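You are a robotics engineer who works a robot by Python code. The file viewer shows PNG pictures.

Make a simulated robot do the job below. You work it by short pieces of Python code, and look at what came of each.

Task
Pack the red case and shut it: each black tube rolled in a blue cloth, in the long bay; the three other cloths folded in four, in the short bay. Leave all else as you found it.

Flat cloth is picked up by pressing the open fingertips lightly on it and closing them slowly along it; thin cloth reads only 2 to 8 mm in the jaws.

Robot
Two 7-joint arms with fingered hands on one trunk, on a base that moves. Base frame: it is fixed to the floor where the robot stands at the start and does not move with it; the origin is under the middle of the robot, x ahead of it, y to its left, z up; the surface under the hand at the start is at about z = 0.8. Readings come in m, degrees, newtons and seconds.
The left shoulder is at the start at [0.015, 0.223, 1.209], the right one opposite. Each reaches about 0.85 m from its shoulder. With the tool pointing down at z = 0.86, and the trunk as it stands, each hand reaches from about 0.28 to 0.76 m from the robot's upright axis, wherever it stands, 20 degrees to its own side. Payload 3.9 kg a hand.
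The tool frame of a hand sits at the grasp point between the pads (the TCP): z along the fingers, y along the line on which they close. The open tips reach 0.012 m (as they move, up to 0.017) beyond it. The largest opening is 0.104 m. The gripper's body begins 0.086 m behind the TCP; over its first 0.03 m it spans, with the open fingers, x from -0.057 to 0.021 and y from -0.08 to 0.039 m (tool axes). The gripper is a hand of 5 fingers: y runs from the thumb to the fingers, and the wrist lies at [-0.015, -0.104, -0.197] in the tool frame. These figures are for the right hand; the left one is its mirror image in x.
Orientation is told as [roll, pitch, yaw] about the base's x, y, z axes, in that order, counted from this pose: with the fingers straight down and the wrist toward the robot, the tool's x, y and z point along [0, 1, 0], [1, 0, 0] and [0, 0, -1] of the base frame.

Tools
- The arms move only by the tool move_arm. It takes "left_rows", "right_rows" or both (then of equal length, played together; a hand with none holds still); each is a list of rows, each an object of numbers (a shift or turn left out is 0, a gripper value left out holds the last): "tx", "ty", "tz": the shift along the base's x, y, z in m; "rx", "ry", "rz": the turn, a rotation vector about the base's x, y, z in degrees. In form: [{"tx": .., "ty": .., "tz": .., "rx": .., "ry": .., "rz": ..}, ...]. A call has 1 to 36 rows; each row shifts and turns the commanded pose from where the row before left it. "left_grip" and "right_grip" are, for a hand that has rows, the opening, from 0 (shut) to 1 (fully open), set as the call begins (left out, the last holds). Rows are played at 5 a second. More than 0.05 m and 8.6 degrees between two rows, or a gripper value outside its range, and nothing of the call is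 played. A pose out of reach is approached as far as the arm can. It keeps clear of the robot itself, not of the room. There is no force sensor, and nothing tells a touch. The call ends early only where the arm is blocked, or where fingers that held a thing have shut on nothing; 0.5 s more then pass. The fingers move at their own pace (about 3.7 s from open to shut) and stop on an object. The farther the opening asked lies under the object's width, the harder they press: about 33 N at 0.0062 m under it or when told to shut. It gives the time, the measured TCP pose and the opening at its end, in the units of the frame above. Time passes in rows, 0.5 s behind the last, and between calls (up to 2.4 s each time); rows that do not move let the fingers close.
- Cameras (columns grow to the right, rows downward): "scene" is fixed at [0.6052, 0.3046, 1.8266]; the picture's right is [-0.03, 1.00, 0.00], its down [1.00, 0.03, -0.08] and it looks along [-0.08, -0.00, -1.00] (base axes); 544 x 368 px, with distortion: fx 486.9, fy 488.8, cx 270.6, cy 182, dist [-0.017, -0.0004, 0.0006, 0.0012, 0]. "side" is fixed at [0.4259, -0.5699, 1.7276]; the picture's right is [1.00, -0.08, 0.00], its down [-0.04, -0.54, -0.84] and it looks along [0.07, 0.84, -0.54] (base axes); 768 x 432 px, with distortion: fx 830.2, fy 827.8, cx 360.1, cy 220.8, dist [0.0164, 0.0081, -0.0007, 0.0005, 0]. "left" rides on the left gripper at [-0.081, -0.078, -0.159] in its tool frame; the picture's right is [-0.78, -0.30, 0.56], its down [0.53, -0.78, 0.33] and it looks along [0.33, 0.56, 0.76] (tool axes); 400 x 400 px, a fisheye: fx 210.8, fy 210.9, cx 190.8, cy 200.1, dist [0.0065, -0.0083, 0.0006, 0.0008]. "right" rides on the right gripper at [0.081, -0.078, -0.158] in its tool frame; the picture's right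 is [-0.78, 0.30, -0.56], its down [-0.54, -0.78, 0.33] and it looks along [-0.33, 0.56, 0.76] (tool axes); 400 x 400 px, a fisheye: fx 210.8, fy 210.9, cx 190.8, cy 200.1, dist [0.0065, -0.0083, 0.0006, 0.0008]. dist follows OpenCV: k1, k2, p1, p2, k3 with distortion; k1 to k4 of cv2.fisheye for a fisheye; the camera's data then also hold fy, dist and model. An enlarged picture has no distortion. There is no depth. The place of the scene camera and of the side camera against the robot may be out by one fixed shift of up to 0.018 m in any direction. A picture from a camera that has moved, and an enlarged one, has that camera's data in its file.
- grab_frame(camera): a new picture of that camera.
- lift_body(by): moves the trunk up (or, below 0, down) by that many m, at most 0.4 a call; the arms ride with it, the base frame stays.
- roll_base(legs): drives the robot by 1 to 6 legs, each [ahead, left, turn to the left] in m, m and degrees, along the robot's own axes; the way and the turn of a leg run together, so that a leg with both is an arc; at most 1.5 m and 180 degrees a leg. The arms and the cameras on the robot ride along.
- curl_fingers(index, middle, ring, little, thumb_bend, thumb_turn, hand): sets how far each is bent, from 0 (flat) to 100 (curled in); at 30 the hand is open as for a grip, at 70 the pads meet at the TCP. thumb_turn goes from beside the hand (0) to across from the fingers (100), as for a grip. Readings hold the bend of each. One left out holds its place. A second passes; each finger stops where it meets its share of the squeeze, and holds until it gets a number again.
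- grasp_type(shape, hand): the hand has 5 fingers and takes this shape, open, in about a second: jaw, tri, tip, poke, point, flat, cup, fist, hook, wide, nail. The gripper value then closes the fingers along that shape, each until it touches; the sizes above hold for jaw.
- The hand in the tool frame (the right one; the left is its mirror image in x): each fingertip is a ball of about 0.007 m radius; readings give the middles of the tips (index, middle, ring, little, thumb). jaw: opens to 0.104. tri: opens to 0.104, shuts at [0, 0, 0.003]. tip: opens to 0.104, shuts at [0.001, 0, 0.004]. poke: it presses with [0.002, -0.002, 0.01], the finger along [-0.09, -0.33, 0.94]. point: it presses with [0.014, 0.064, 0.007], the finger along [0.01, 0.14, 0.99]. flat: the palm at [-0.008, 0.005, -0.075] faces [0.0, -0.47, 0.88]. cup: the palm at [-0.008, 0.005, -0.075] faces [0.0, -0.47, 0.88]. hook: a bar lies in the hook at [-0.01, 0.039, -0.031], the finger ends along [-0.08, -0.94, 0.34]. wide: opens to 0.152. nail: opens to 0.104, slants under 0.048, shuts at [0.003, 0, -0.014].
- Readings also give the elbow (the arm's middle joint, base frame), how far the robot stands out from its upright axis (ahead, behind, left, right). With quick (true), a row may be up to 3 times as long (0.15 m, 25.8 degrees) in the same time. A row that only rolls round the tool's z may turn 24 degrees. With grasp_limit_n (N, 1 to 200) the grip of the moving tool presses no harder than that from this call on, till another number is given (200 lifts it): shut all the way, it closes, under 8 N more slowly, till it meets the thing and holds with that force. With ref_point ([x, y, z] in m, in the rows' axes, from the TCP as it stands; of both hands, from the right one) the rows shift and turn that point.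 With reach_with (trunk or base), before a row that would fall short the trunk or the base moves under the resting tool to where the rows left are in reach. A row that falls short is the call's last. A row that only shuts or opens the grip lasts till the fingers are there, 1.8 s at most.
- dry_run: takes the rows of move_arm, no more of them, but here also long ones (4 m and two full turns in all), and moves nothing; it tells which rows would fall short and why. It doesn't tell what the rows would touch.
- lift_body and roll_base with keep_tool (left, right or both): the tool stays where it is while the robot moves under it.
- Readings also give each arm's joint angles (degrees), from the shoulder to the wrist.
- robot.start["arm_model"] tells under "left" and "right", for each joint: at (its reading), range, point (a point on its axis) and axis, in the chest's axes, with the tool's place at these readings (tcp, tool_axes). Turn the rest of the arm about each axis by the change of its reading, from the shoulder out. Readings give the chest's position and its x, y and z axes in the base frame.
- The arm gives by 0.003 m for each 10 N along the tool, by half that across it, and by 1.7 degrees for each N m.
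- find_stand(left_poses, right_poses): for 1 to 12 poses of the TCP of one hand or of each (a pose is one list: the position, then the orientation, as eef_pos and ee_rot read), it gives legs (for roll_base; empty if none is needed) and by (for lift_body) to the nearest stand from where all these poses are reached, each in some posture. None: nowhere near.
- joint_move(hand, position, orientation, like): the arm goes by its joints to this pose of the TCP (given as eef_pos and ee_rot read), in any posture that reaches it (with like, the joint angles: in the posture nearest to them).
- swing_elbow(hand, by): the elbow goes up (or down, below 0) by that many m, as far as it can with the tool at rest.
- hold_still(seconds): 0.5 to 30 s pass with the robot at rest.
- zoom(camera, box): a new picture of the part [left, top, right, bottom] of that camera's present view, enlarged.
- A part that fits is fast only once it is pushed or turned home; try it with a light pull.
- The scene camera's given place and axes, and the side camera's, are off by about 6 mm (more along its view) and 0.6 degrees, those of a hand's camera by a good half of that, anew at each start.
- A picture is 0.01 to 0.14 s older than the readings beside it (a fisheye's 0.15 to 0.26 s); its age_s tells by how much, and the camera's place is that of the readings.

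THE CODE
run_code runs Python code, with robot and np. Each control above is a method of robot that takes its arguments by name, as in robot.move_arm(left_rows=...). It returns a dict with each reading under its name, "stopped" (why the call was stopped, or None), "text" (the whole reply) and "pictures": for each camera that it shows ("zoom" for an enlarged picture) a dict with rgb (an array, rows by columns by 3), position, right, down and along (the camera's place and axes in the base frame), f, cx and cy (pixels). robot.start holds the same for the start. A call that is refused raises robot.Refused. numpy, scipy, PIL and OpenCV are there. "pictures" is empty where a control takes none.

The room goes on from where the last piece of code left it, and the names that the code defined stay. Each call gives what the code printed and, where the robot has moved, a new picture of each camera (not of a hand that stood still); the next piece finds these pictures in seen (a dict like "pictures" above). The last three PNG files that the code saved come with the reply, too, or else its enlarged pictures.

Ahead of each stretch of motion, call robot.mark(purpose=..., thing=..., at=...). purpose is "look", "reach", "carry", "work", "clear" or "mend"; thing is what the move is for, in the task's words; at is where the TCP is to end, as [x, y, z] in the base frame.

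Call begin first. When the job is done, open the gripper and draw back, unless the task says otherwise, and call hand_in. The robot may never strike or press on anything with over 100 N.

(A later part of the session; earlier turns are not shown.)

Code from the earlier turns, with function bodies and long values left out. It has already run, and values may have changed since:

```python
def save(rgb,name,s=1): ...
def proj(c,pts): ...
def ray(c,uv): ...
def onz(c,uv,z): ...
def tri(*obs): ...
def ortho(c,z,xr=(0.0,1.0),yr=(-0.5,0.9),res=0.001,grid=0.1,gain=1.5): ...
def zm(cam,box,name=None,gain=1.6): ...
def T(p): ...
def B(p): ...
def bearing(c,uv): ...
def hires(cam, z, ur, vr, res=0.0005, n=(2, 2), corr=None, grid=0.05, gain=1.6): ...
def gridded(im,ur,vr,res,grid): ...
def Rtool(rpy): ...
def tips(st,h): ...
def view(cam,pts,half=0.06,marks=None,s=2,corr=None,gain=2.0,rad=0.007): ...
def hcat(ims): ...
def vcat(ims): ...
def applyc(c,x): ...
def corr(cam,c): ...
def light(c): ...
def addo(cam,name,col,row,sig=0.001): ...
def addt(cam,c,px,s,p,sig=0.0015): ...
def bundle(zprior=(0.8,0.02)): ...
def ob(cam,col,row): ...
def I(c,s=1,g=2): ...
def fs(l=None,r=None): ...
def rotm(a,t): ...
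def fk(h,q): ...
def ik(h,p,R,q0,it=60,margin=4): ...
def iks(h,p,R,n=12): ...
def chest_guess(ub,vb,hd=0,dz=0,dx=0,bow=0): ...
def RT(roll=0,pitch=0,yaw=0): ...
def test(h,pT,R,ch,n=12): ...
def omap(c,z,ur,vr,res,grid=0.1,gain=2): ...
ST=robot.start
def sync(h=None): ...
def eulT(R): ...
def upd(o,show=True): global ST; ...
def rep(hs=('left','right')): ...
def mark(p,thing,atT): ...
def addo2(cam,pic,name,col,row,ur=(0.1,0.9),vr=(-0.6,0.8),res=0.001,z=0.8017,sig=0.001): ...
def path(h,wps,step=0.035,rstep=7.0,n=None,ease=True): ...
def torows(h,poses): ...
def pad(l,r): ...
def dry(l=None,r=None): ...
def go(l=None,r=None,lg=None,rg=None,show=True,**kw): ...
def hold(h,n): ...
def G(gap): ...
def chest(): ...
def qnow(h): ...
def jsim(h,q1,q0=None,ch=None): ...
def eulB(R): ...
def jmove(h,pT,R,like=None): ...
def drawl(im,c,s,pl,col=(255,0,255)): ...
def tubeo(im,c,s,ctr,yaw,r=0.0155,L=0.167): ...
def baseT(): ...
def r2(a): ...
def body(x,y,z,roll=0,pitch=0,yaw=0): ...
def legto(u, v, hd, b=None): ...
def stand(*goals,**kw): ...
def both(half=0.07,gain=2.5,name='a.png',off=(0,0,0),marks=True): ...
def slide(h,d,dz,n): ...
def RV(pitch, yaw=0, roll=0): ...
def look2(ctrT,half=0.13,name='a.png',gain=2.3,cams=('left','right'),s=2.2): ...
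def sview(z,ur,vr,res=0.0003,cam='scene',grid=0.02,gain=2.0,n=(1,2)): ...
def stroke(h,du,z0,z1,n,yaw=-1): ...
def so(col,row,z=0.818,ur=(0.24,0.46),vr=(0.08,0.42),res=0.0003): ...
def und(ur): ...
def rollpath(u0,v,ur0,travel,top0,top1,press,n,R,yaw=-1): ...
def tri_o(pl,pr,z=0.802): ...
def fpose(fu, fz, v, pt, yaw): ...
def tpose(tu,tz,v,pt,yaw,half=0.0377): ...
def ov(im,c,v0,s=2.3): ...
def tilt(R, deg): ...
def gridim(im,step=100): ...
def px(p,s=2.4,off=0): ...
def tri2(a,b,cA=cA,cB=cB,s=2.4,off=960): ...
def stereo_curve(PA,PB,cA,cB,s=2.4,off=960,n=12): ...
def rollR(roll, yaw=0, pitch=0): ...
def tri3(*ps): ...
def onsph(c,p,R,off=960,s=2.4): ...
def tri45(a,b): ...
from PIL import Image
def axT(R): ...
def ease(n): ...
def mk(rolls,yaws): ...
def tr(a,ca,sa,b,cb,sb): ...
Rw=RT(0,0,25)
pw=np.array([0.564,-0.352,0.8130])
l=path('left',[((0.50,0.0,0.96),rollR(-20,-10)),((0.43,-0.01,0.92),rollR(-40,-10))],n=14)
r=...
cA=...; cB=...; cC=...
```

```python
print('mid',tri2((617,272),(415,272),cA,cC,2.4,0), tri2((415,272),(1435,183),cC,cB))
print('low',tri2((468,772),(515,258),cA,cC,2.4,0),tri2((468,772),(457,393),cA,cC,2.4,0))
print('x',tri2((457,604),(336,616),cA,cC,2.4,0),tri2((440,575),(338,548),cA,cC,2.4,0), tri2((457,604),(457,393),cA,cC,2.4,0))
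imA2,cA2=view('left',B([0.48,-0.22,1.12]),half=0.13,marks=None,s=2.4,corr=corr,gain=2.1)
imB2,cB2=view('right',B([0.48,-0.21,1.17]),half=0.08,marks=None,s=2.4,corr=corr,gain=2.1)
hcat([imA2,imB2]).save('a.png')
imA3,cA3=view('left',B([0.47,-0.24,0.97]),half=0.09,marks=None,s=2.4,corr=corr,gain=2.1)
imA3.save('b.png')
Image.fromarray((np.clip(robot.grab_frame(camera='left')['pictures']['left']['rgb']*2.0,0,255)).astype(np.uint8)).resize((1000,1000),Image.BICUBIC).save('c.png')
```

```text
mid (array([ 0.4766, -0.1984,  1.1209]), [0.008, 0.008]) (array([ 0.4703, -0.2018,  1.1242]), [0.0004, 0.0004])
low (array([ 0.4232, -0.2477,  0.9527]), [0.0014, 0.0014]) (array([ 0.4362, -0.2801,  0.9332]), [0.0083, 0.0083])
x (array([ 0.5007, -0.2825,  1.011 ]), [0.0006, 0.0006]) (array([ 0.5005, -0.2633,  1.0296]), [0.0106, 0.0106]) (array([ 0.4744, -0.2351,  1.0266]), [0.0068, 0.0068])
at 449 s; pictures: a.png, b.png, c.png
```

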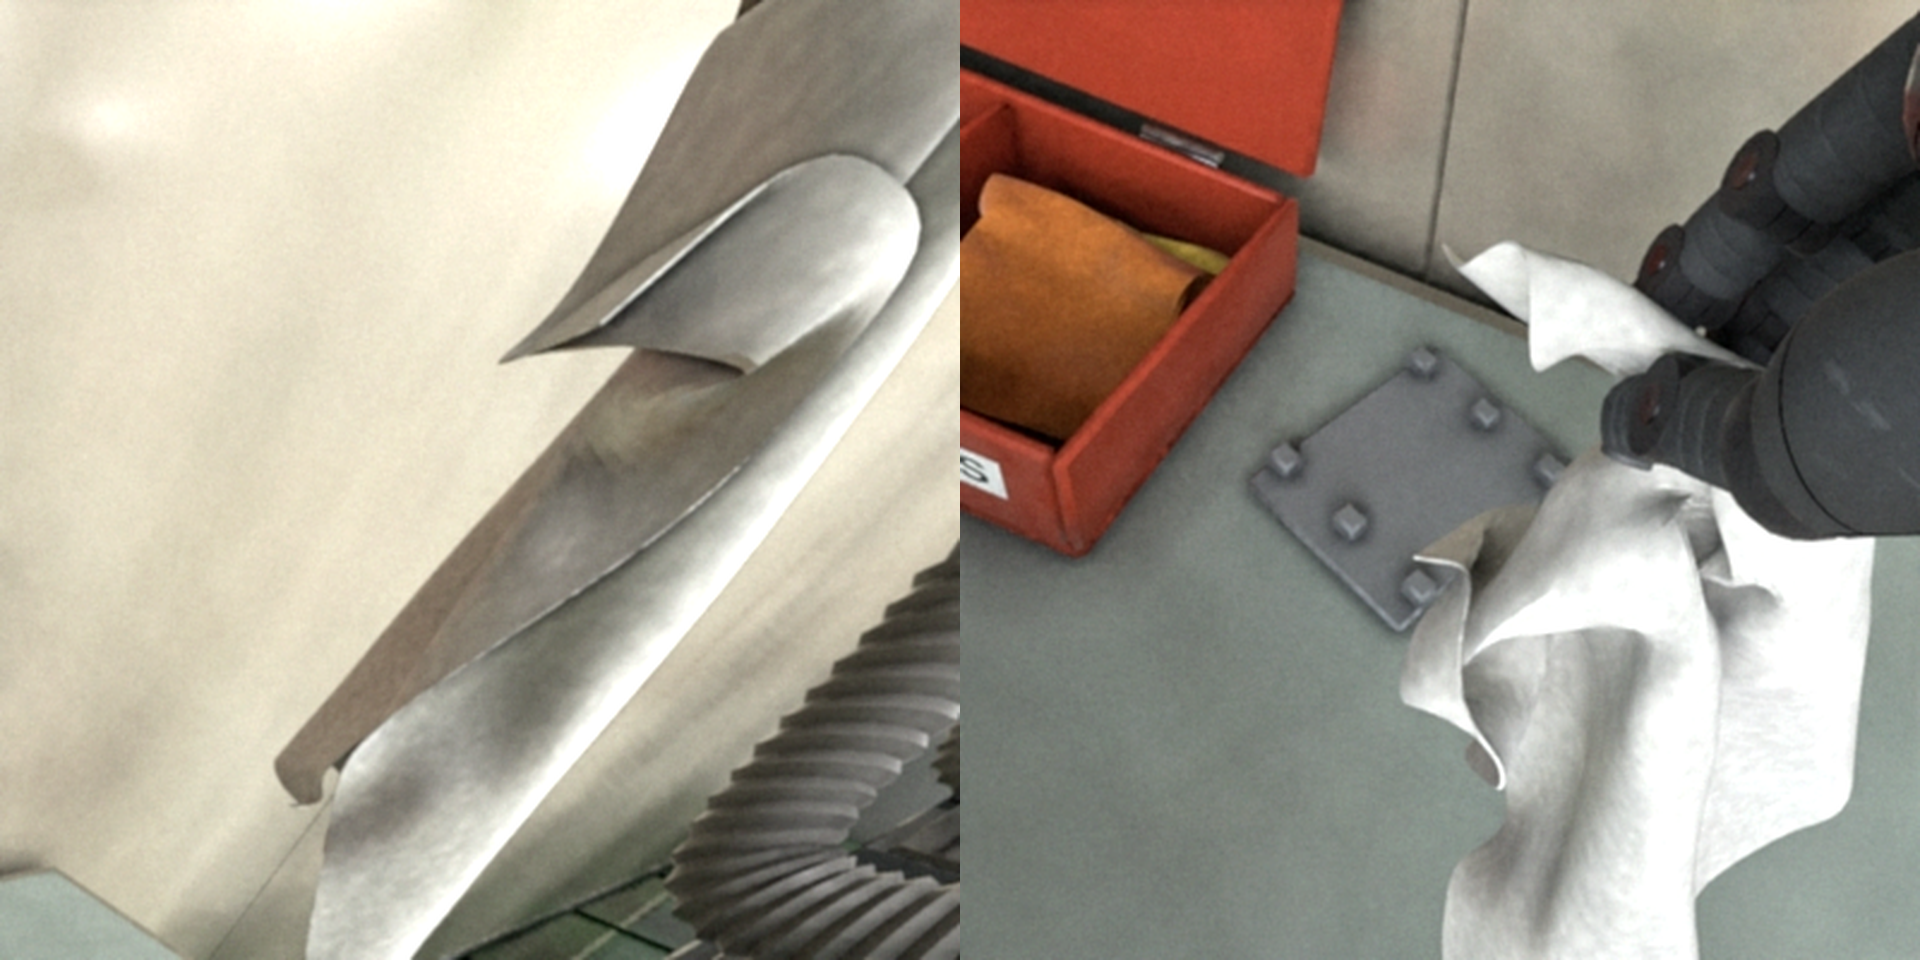

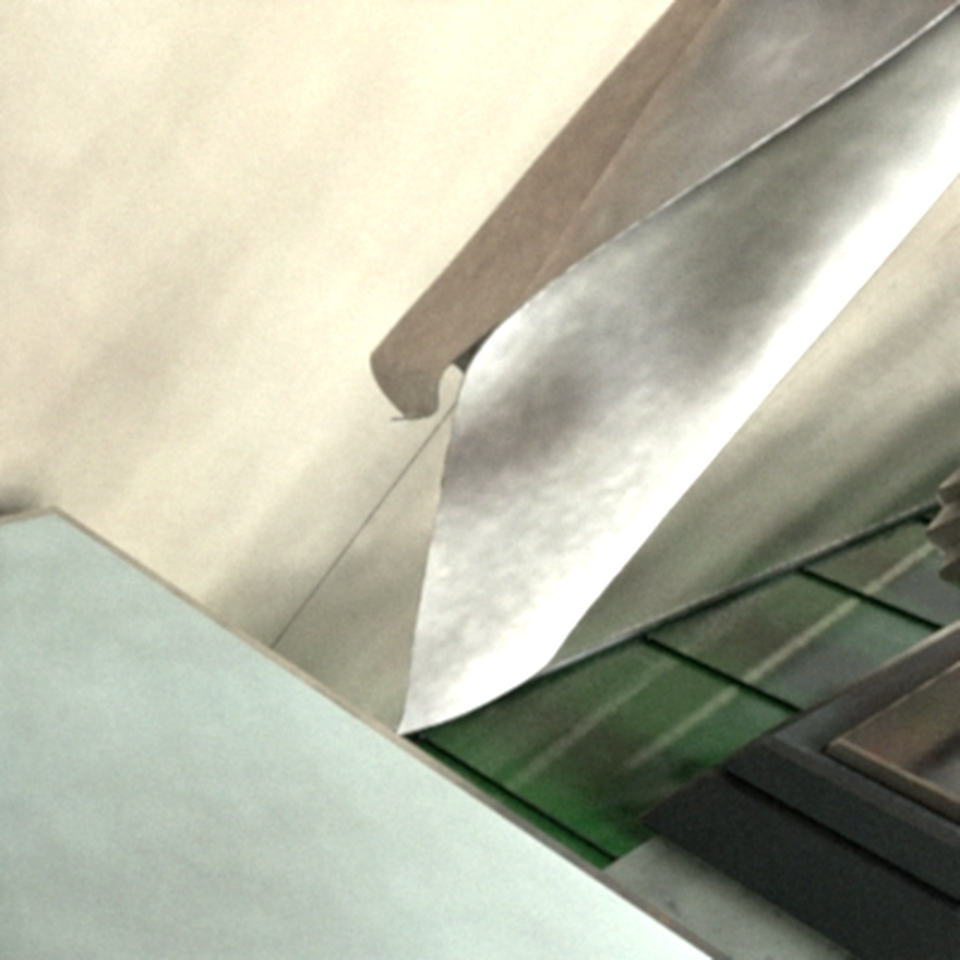

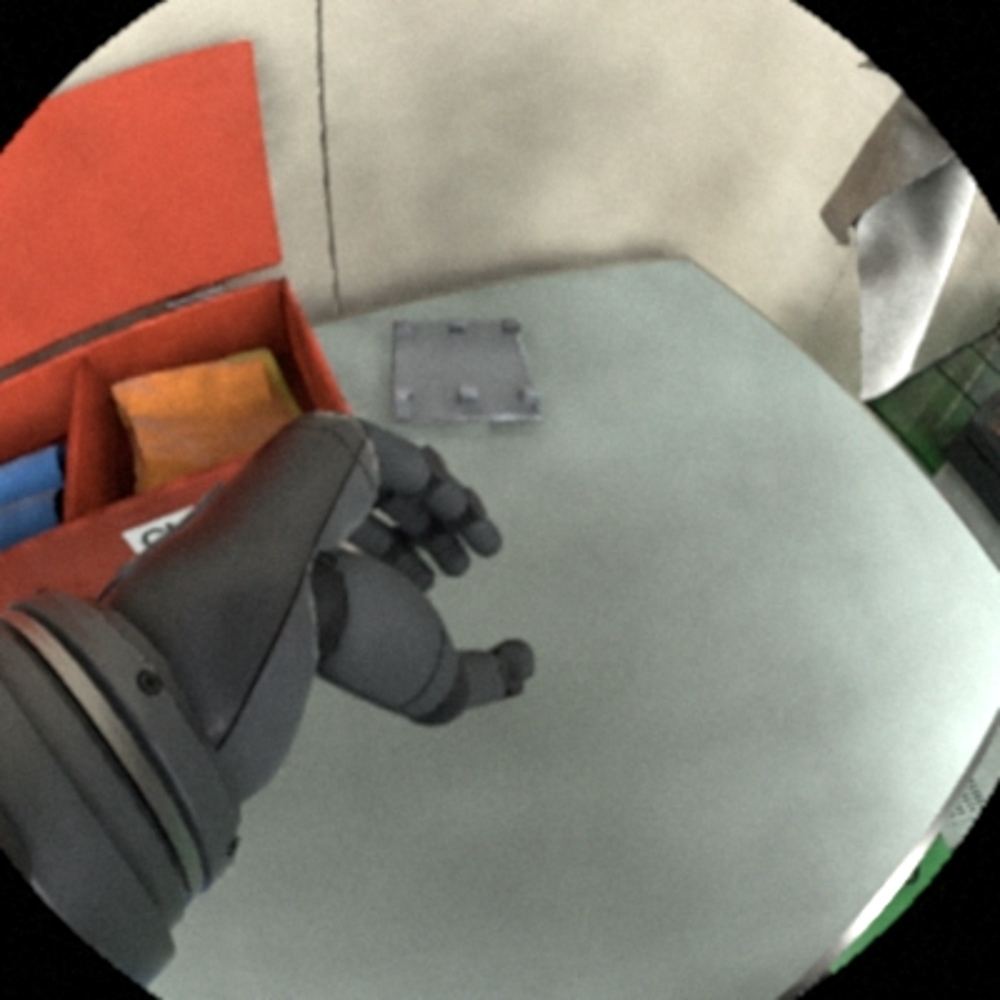

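```python
Bw=np.array([0.4232,-0.2477,0.9527])
imA,cA=view('left',B(Bw+[0,0,0.015]),half=0.06,marks=None,s=2.4,corr=corr,gain=1.8)
imB,cB=view('right',B(Bw+[0,0,0.015]),half=0.06,marks=None,s=2.4,corr=corr,gain=1.8)
hcat([imA,imB]).save('a.png')
imC,cC=view('scene',B(Bw+[0,0,0.015]),half=0.05,marks=None,s=2.4,corr=corr,gain=1.6); imC.save('b.png')
for c_ in (cA,cB,cC): print(np.round(np.array(proj(c_,np.array([B(Bw)])))*2.4))
```

```text
[[301. 611.]]
[[525. 420.]]
[[733. 473.]]
at 449 s; pictures: a.png, b.png
```

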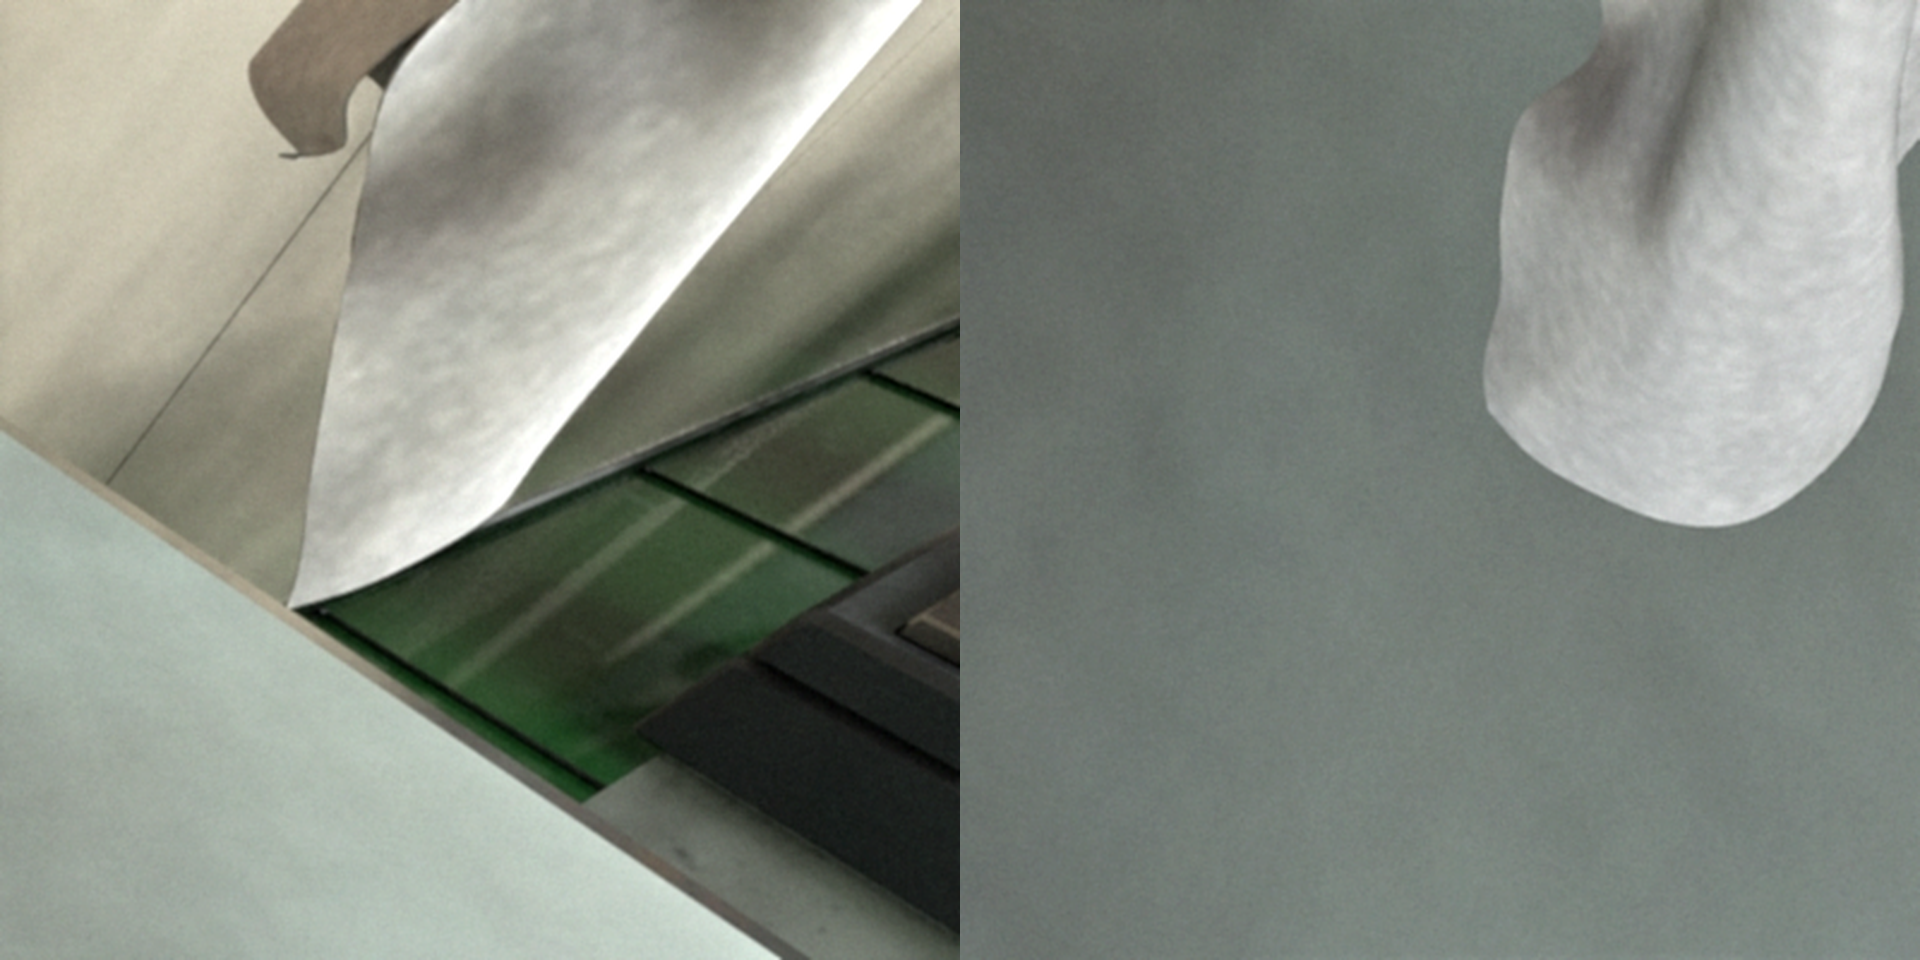

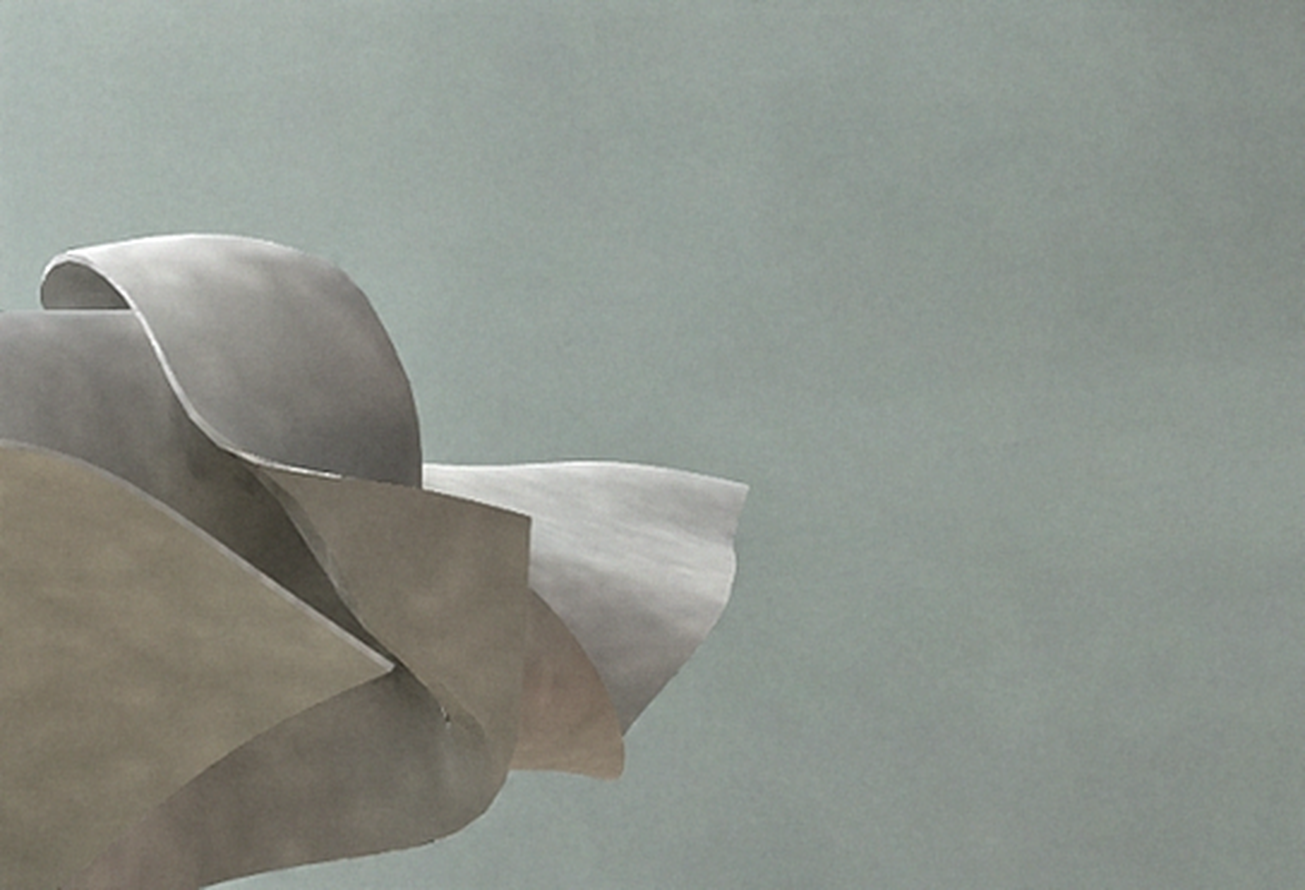

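```python
print(tri2((288,606),(1488,409),cA,cB), tri2((748,487),(1488,409),cC,cB))
print(stereo_curve([(288,606),(301,560),(312,480),(335,340),(352,240),(372,130)],[(1488,409),(1485,365),(1500,290),(1503,200),(1515,130),(1530,102)],cA,cB,n=8))
print(stereo_curve([(288,606),(345,593),(420,562),(470,533),(510,503)],[(1488,409),(1530,455),(1600,495),(1665,520),(1720,526),(1780,503),(1840,455)],cA,cB,n=8))
```

```text
(array([ 0.4255, -0.2473,  0.9522]), [0.0005, 0.0005]) (array([ 0.4249, -0.2472,  0.9519]), [0.0002, 0.0002])
[[ 0.4258 -0.247   0.9524  0.0002]
 [ 0.4321 -0.243   0.9669  0.0002]
 [ 0.4392 -0.2401  0.9796  0.0002]
 [ 0.4453 -0.2363  0.992   0.0002]
 [ 0.4515 -0.2341  1.0031  0.    ]
 [ 0.4563 -0.2342  1.0126  0.0032]
 [ 0.4577 -0.2332  1.0214  0.0114]
 [ 0.459  -0.2321  1.0298  0.0192]]
[[ 0.4402 -0.3119  0.9202  0.0002]
 [ 0.423  -0.2512  0.9555  0.    ]
 [ 0.4207 -0.2559  0.9584  0.    ]
 [ 0.4195 -0.2622  0.9611  0.    ]
 [ 0.4185 -0.2698  0.9632  0.    ]
 [ 0.418  -0.2754  0.9666  0.    ]
 [ 0.4172 -0.2773  0.9715  0.    ]
 [ 0.4156 -0.2714  0.9793  0.    ]]
at 449 s; pictures: none, as the robot has not moved
```

```python
sync()
def Rax(yT,zT):
    y=np.array(yT,float); y/=np.linalg.norm(y); z=np.array(zT,float); z-=y*(z@y); z/=np.linalg.norm(z); x=np.cross(y,z)
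    return np.array([B(x),B(y),B(z)]).T
print(np.round(Rax((1,0,0),(0,0,-1))-RT(0,0,0),4))
Rg=Rax((0.87,-0.46,-0.17),(-0.44,-0.88,0.12)); zT=axT(Rg)[2]
Pg=np.array([0.429,-0.252,0.970])
pre=Pg-0.042*zT
l=path('left',[((0.445,-0.12,0.945),rollR(-72,-20)),(pre,Rg)],n=11)
print(np.round(axT(Rg),2),pre)
if dry(l,None):
    mark('reach','white cloth corner',Pg)
    go(l,None,lg=G(0.034))
    imA,cA=view('left',B(Bw+[0.0,0,0.01]),half=0.07,marks=None,s=2.4,corr=corr,gain=2.2)
    imB,cB=view('right',B(Bw+[0.0,0,0.01]),half=0.07,marks=None,s=2.4,corr=corr,gain=2.2)
    hcat([imA,imB]).save('a.png')
    print([np.round(T(p),4) for p in tips(ST,'left')])
```

```text
[[ 0.  0.  0.]
 [ 0.  0.  0.]
 [ 0.  0. -0.]]
[[-0.21 -0.03 -0.98]
 [ 0.87 -0.46 -0.17]
 [-0.45 -0.89  0.12]] [ 0.4477 -0.2147  0.9649]
DRY 11 rows: every row is in reach
   left errT [-0.001   0.0003 -0.0003] ang 0.3
t 452.7 stopped None | baseT [-0.0231 -0.1473] -9.9 chest z 1.211
  left T [ 0.4467 -0.2145  0.9646] [-97.1   9.5 -27.8] gap 0.0337 q [32.7, 33.9, -49.0, 85.5, 140.6, -35.0, 5.1] elbowT [0.22 0.21 0.98]
[array([ 0.4669, -0.2287,  0.9669]), array([ 0.4626, -0.2291,  0.9504]), array([ 0.4624, -0.2273,  0.9337]), array([ 0.4666, -0.2178,  0.9163]), array([ 0.423 , -0.2052,  0.9693])]
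at 453 s; pictures: scene, left, side, a.png
```

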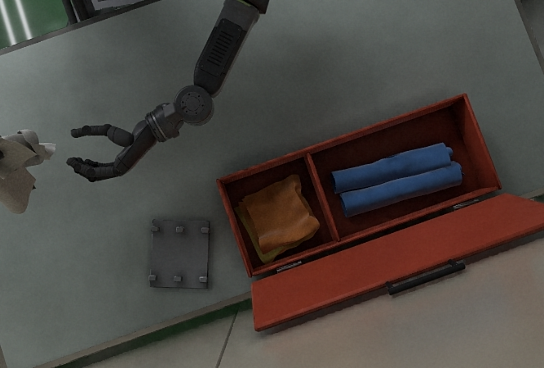

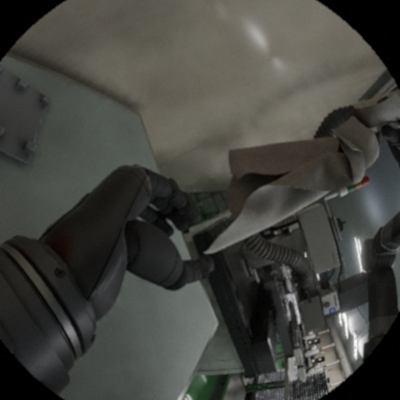

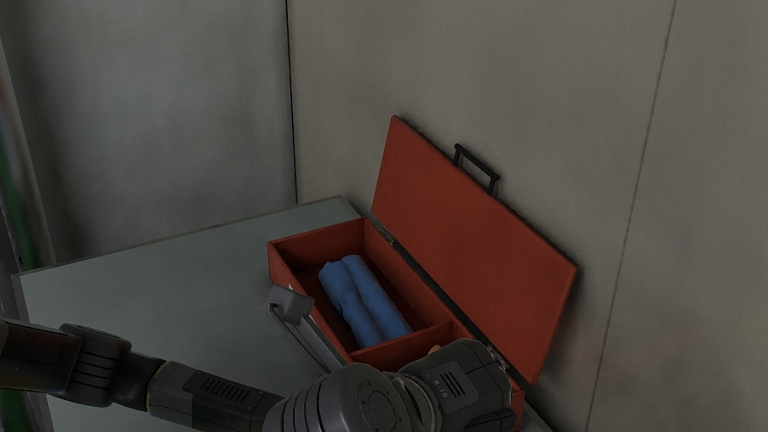

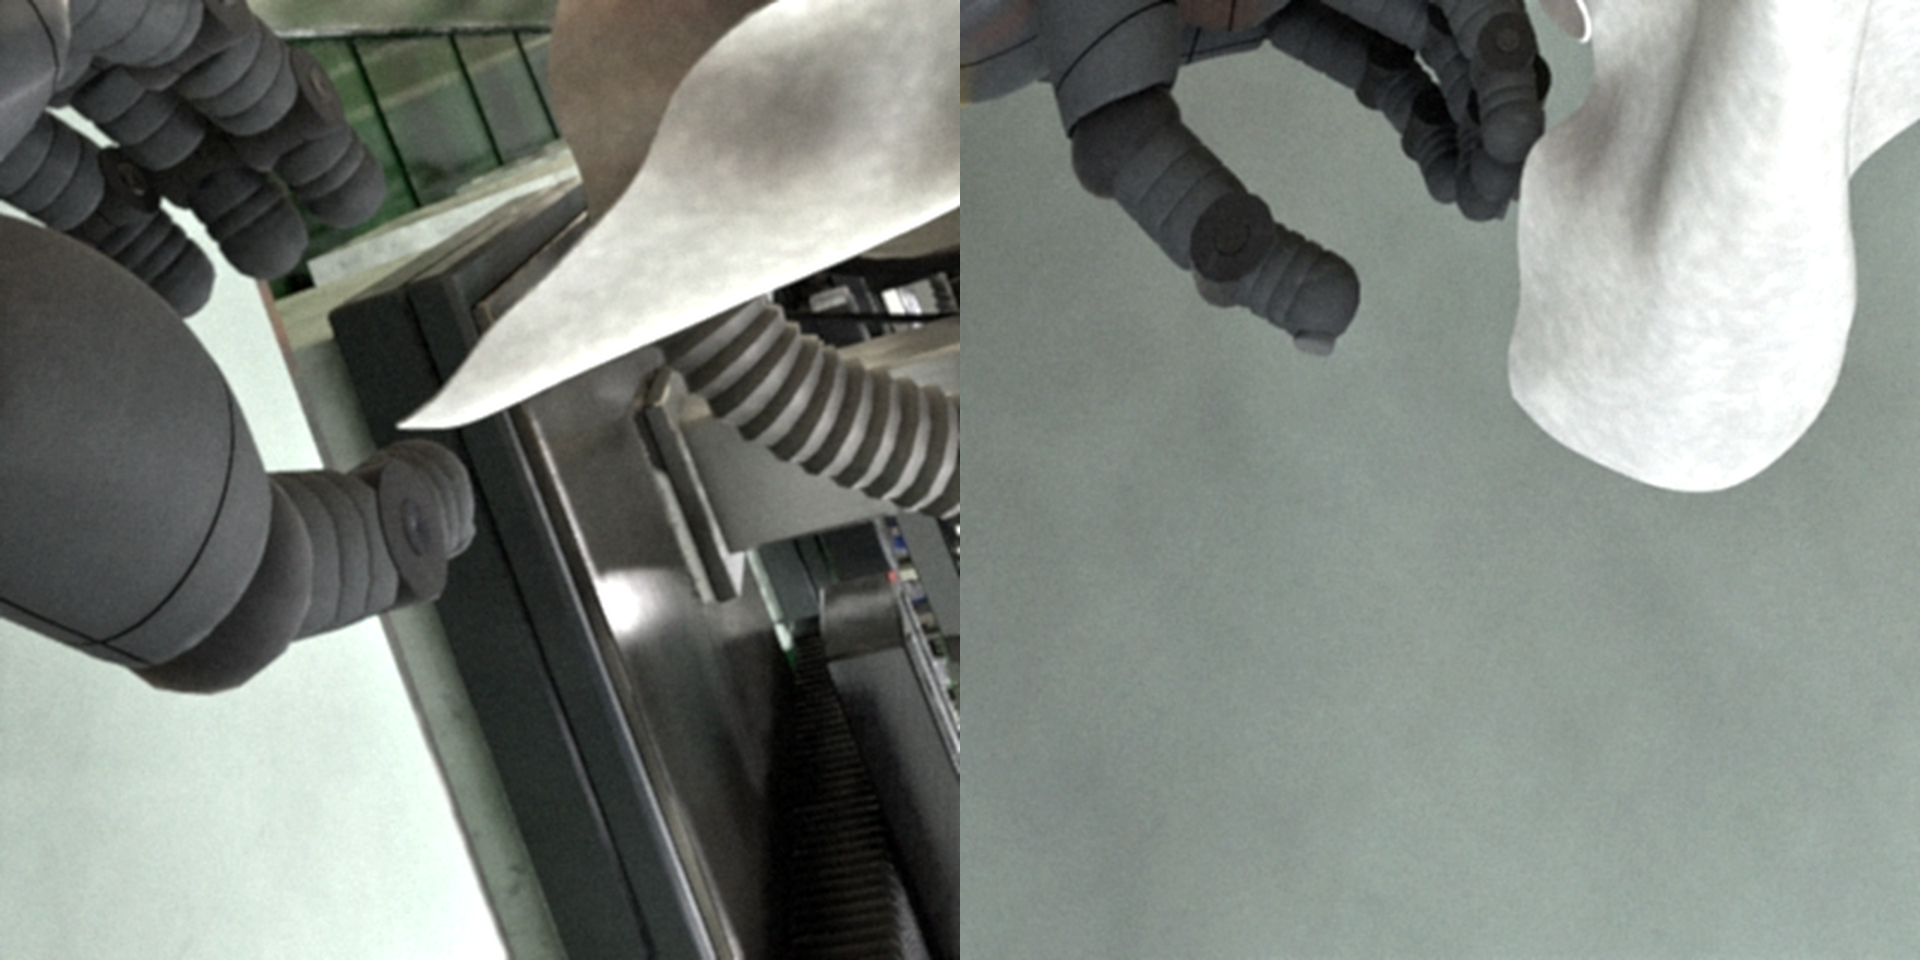

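```python
tip=tri2((398,427),(1513,395),cA,cB); print(tip)
Pg=tip[0]+np.array([0.0035,-0.005,0.018])
assert np.linalg.norm(Pg-[0.429,-0.252,0.970])<0.008
go(path('left',[(Pg,Rg)],n=4),None,show=False)
go(hold('left',7),None,lg=0)
imA,cA=view('left',B(Pg),half=0.07,marks=None,s=2.4,corr=corr,gain=2.2)
imB,cB=view('right',B(Pg),half=0.07,marks=None,s=2.4,corr=corr,gain=2.0)
hcat([imA,imB]).save('a.png')
```

```text
(array([ 0.4247, -0.2513,  0.9511]), [0.0003, 0.0003])
   left errT [-0.0005  0.0003  0.0002] ang 0.3
t 456.8 stopped None | baseT [-0.0231 -0.1473] -9.9 chest z 1.211
  left T [ 0.4277 -0.256   0.9693] [-97.1   9.5 -27.8] gap 0.0 q [33.6, 30.7, -52.4, 88.5, 136.8, -28.6, 8.1] elbowT [0.22 0.19 0.97]
at 457 s; pictures: scene, left, side, a.png
```

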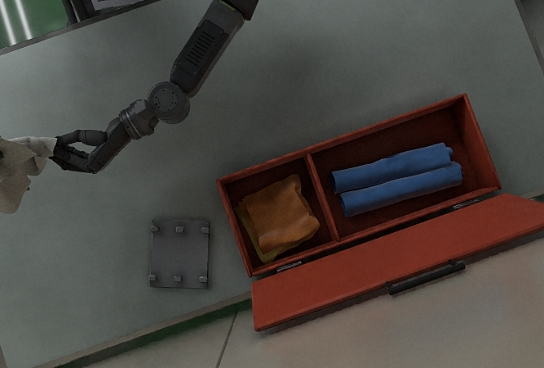

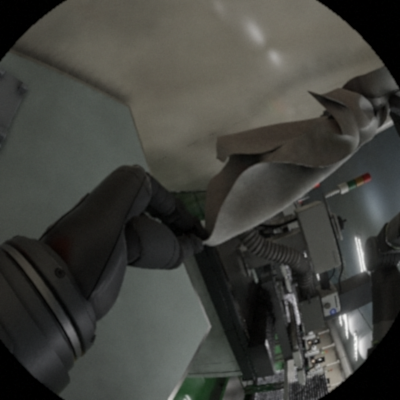

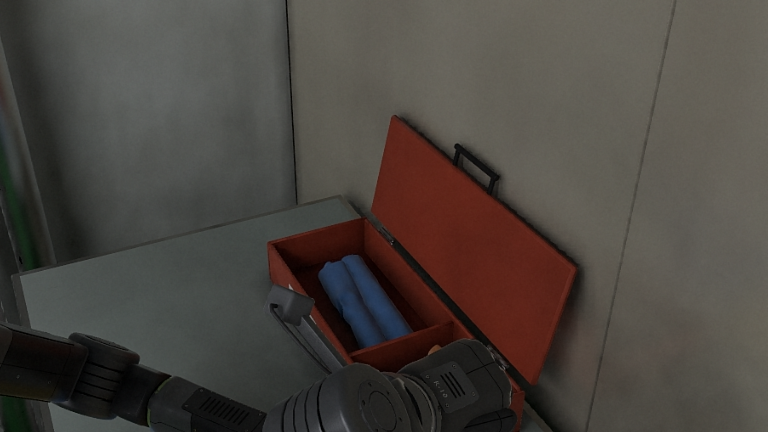

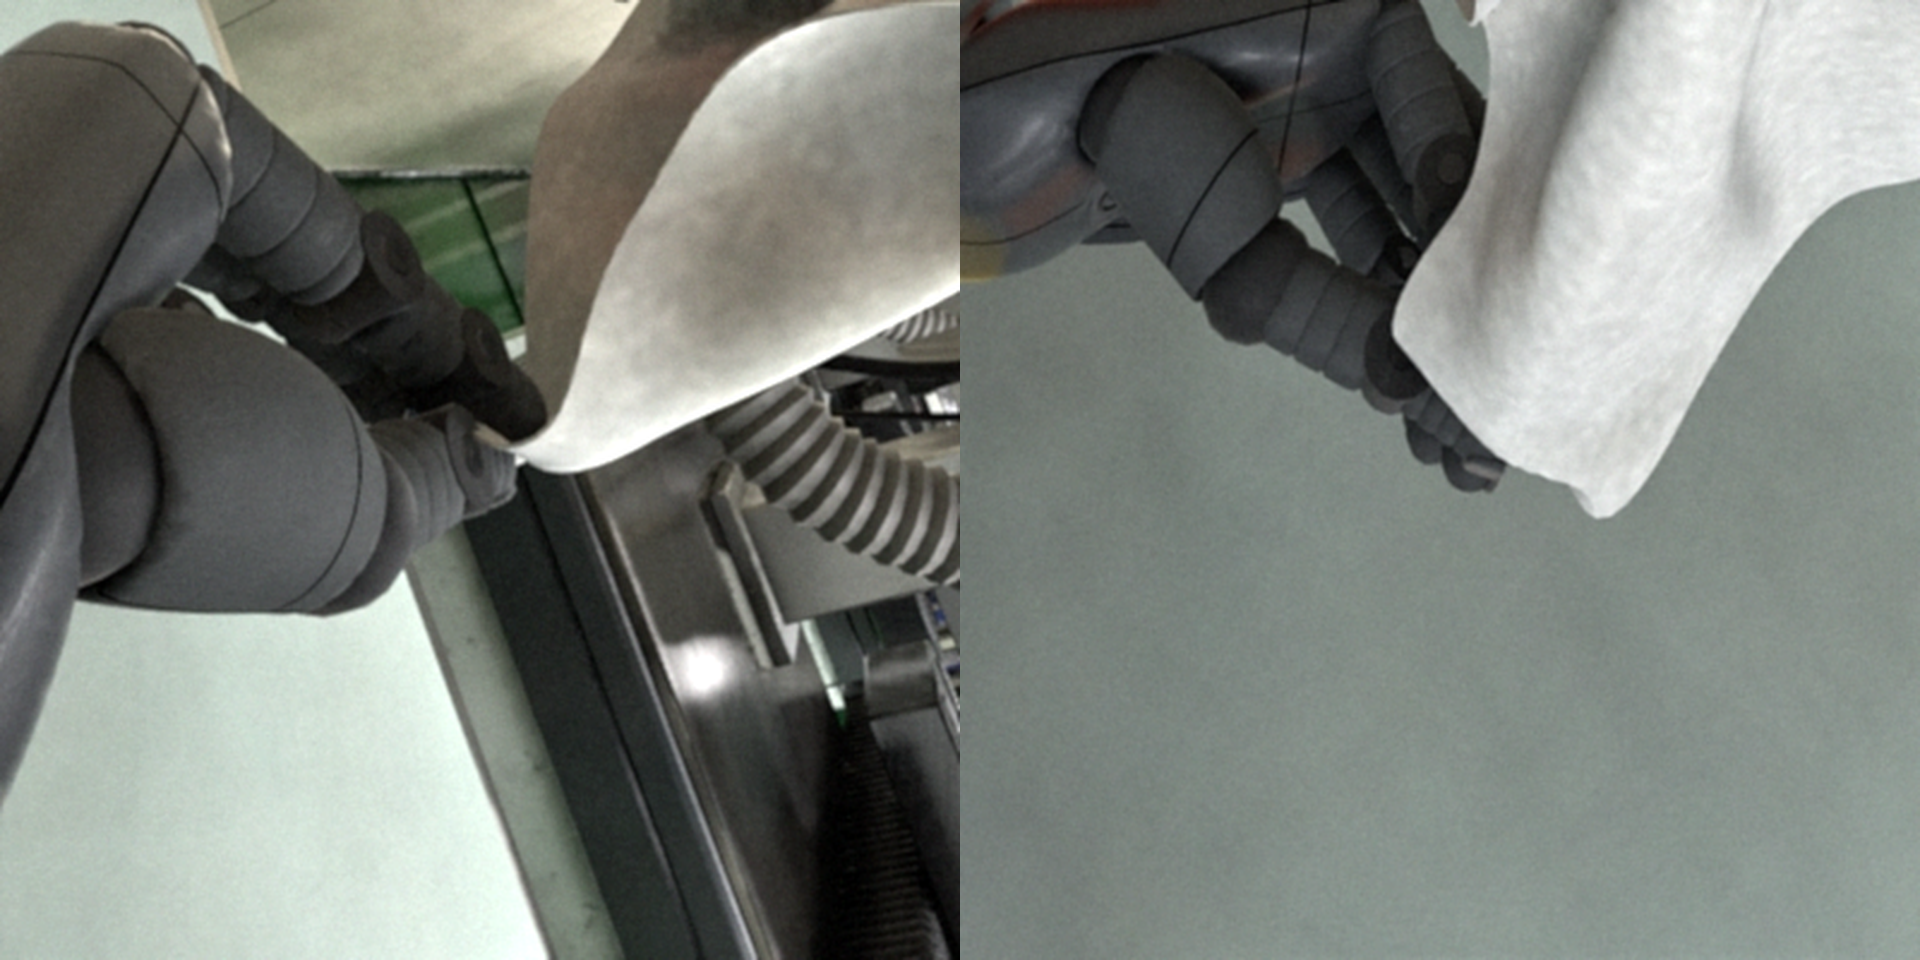

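```python
sync()
wl=[((0.425,-0.19,0.99),rollR(-80,-26,5)),((0.428,-0.135,1.05),rollR(-56,-25,0)),((0.438,-0.115,1.12),rollR(-30,-22,-6)),((0.455,-0.12,1.19),rollR(-4,-18,-14))]
wr=[((0.475,-0.29,1.19),rollR(28,10,-15)),((0.47,-0.33,1.155),rollR(33,10,-11)),((0.468,-0.335,1.10),rollR(39,10,-6)),((0.465,-0.29,1.04),rollR(45,10,0))]
l=path('left',wl,n=20); r=path('right',wr,n=20)
print(np.round([np.linalg.norm(a[0]-b[0]) for a,b in zip(l,r)],3))
ok=dry(l,r)
```

```text
[0.237 0.233 0.231 0.229 0.229 0.228 0.228 0.228 0.226 0.221 0.219 0.219 0.221 0.223 0.223 0.223 0.223 0.223 0.225 0.227]
DRY 20 rows: every row is in reach
at 458 s; pictures: scene, side
```

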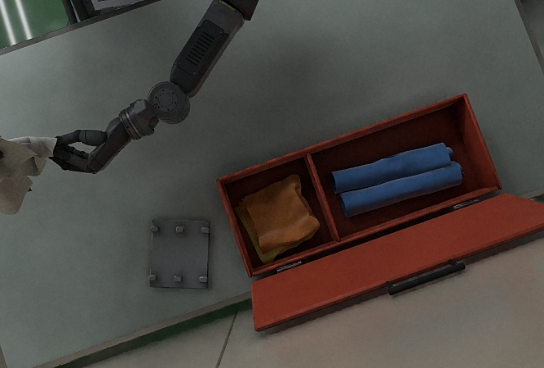

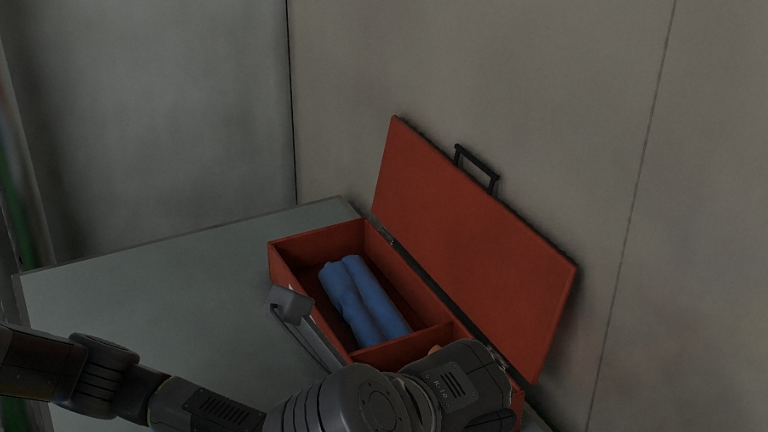

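```python
mark('work','white cloth',wl[-1][0])
go(l,r,show=False)
mark('clear','white cloth',[0.45,-0.32,0.94])
go(None,hold('right',3),rg=G(0.036),show=False)
r=path('right',[((0.46,-0.325,1.01),rollR(50,10,0)),((0.45,-0.32,0.94),rollR(58,8,0))],n=7)
go(None,r)
robot.hold_still(seconds=1.0)
c_=np.array([0.455,-0.13,0.98])
imA,cA=view('left',B(c_),half=0.12,marks=None,s=2.4,corr=corr,gain=1.9)
imB,cB=view('right',B(c_),half=0.17,marks=None,s=2.4,corr=corr,gain=1.9)
hcat([imA,imB]).save('a.png')
imC,cC=view('scene',B(c_),half=0.10,marks=None,s=2.4,corr=corr,gain=1.6); imC.save('b.png')
```

```text
right errT [-0.0005  0.0011 -0.0003] ang 0.2
t 466.4 stopped None | baseT [-0.0231 -0.1473] -9.9 chest z 1.2115
  right T [ 0.4495 -0.3189  0.9397] [58.1  0.2  7.9] gap 0.0384 q [60.8, 50.9, -78.9, 91.0, 129.4, -27.6, 2.5] elbowT [ 0.11 -0.64  1.1 ]
at 470 s; pictures: scene, right, left, side, a.png, b.png
```

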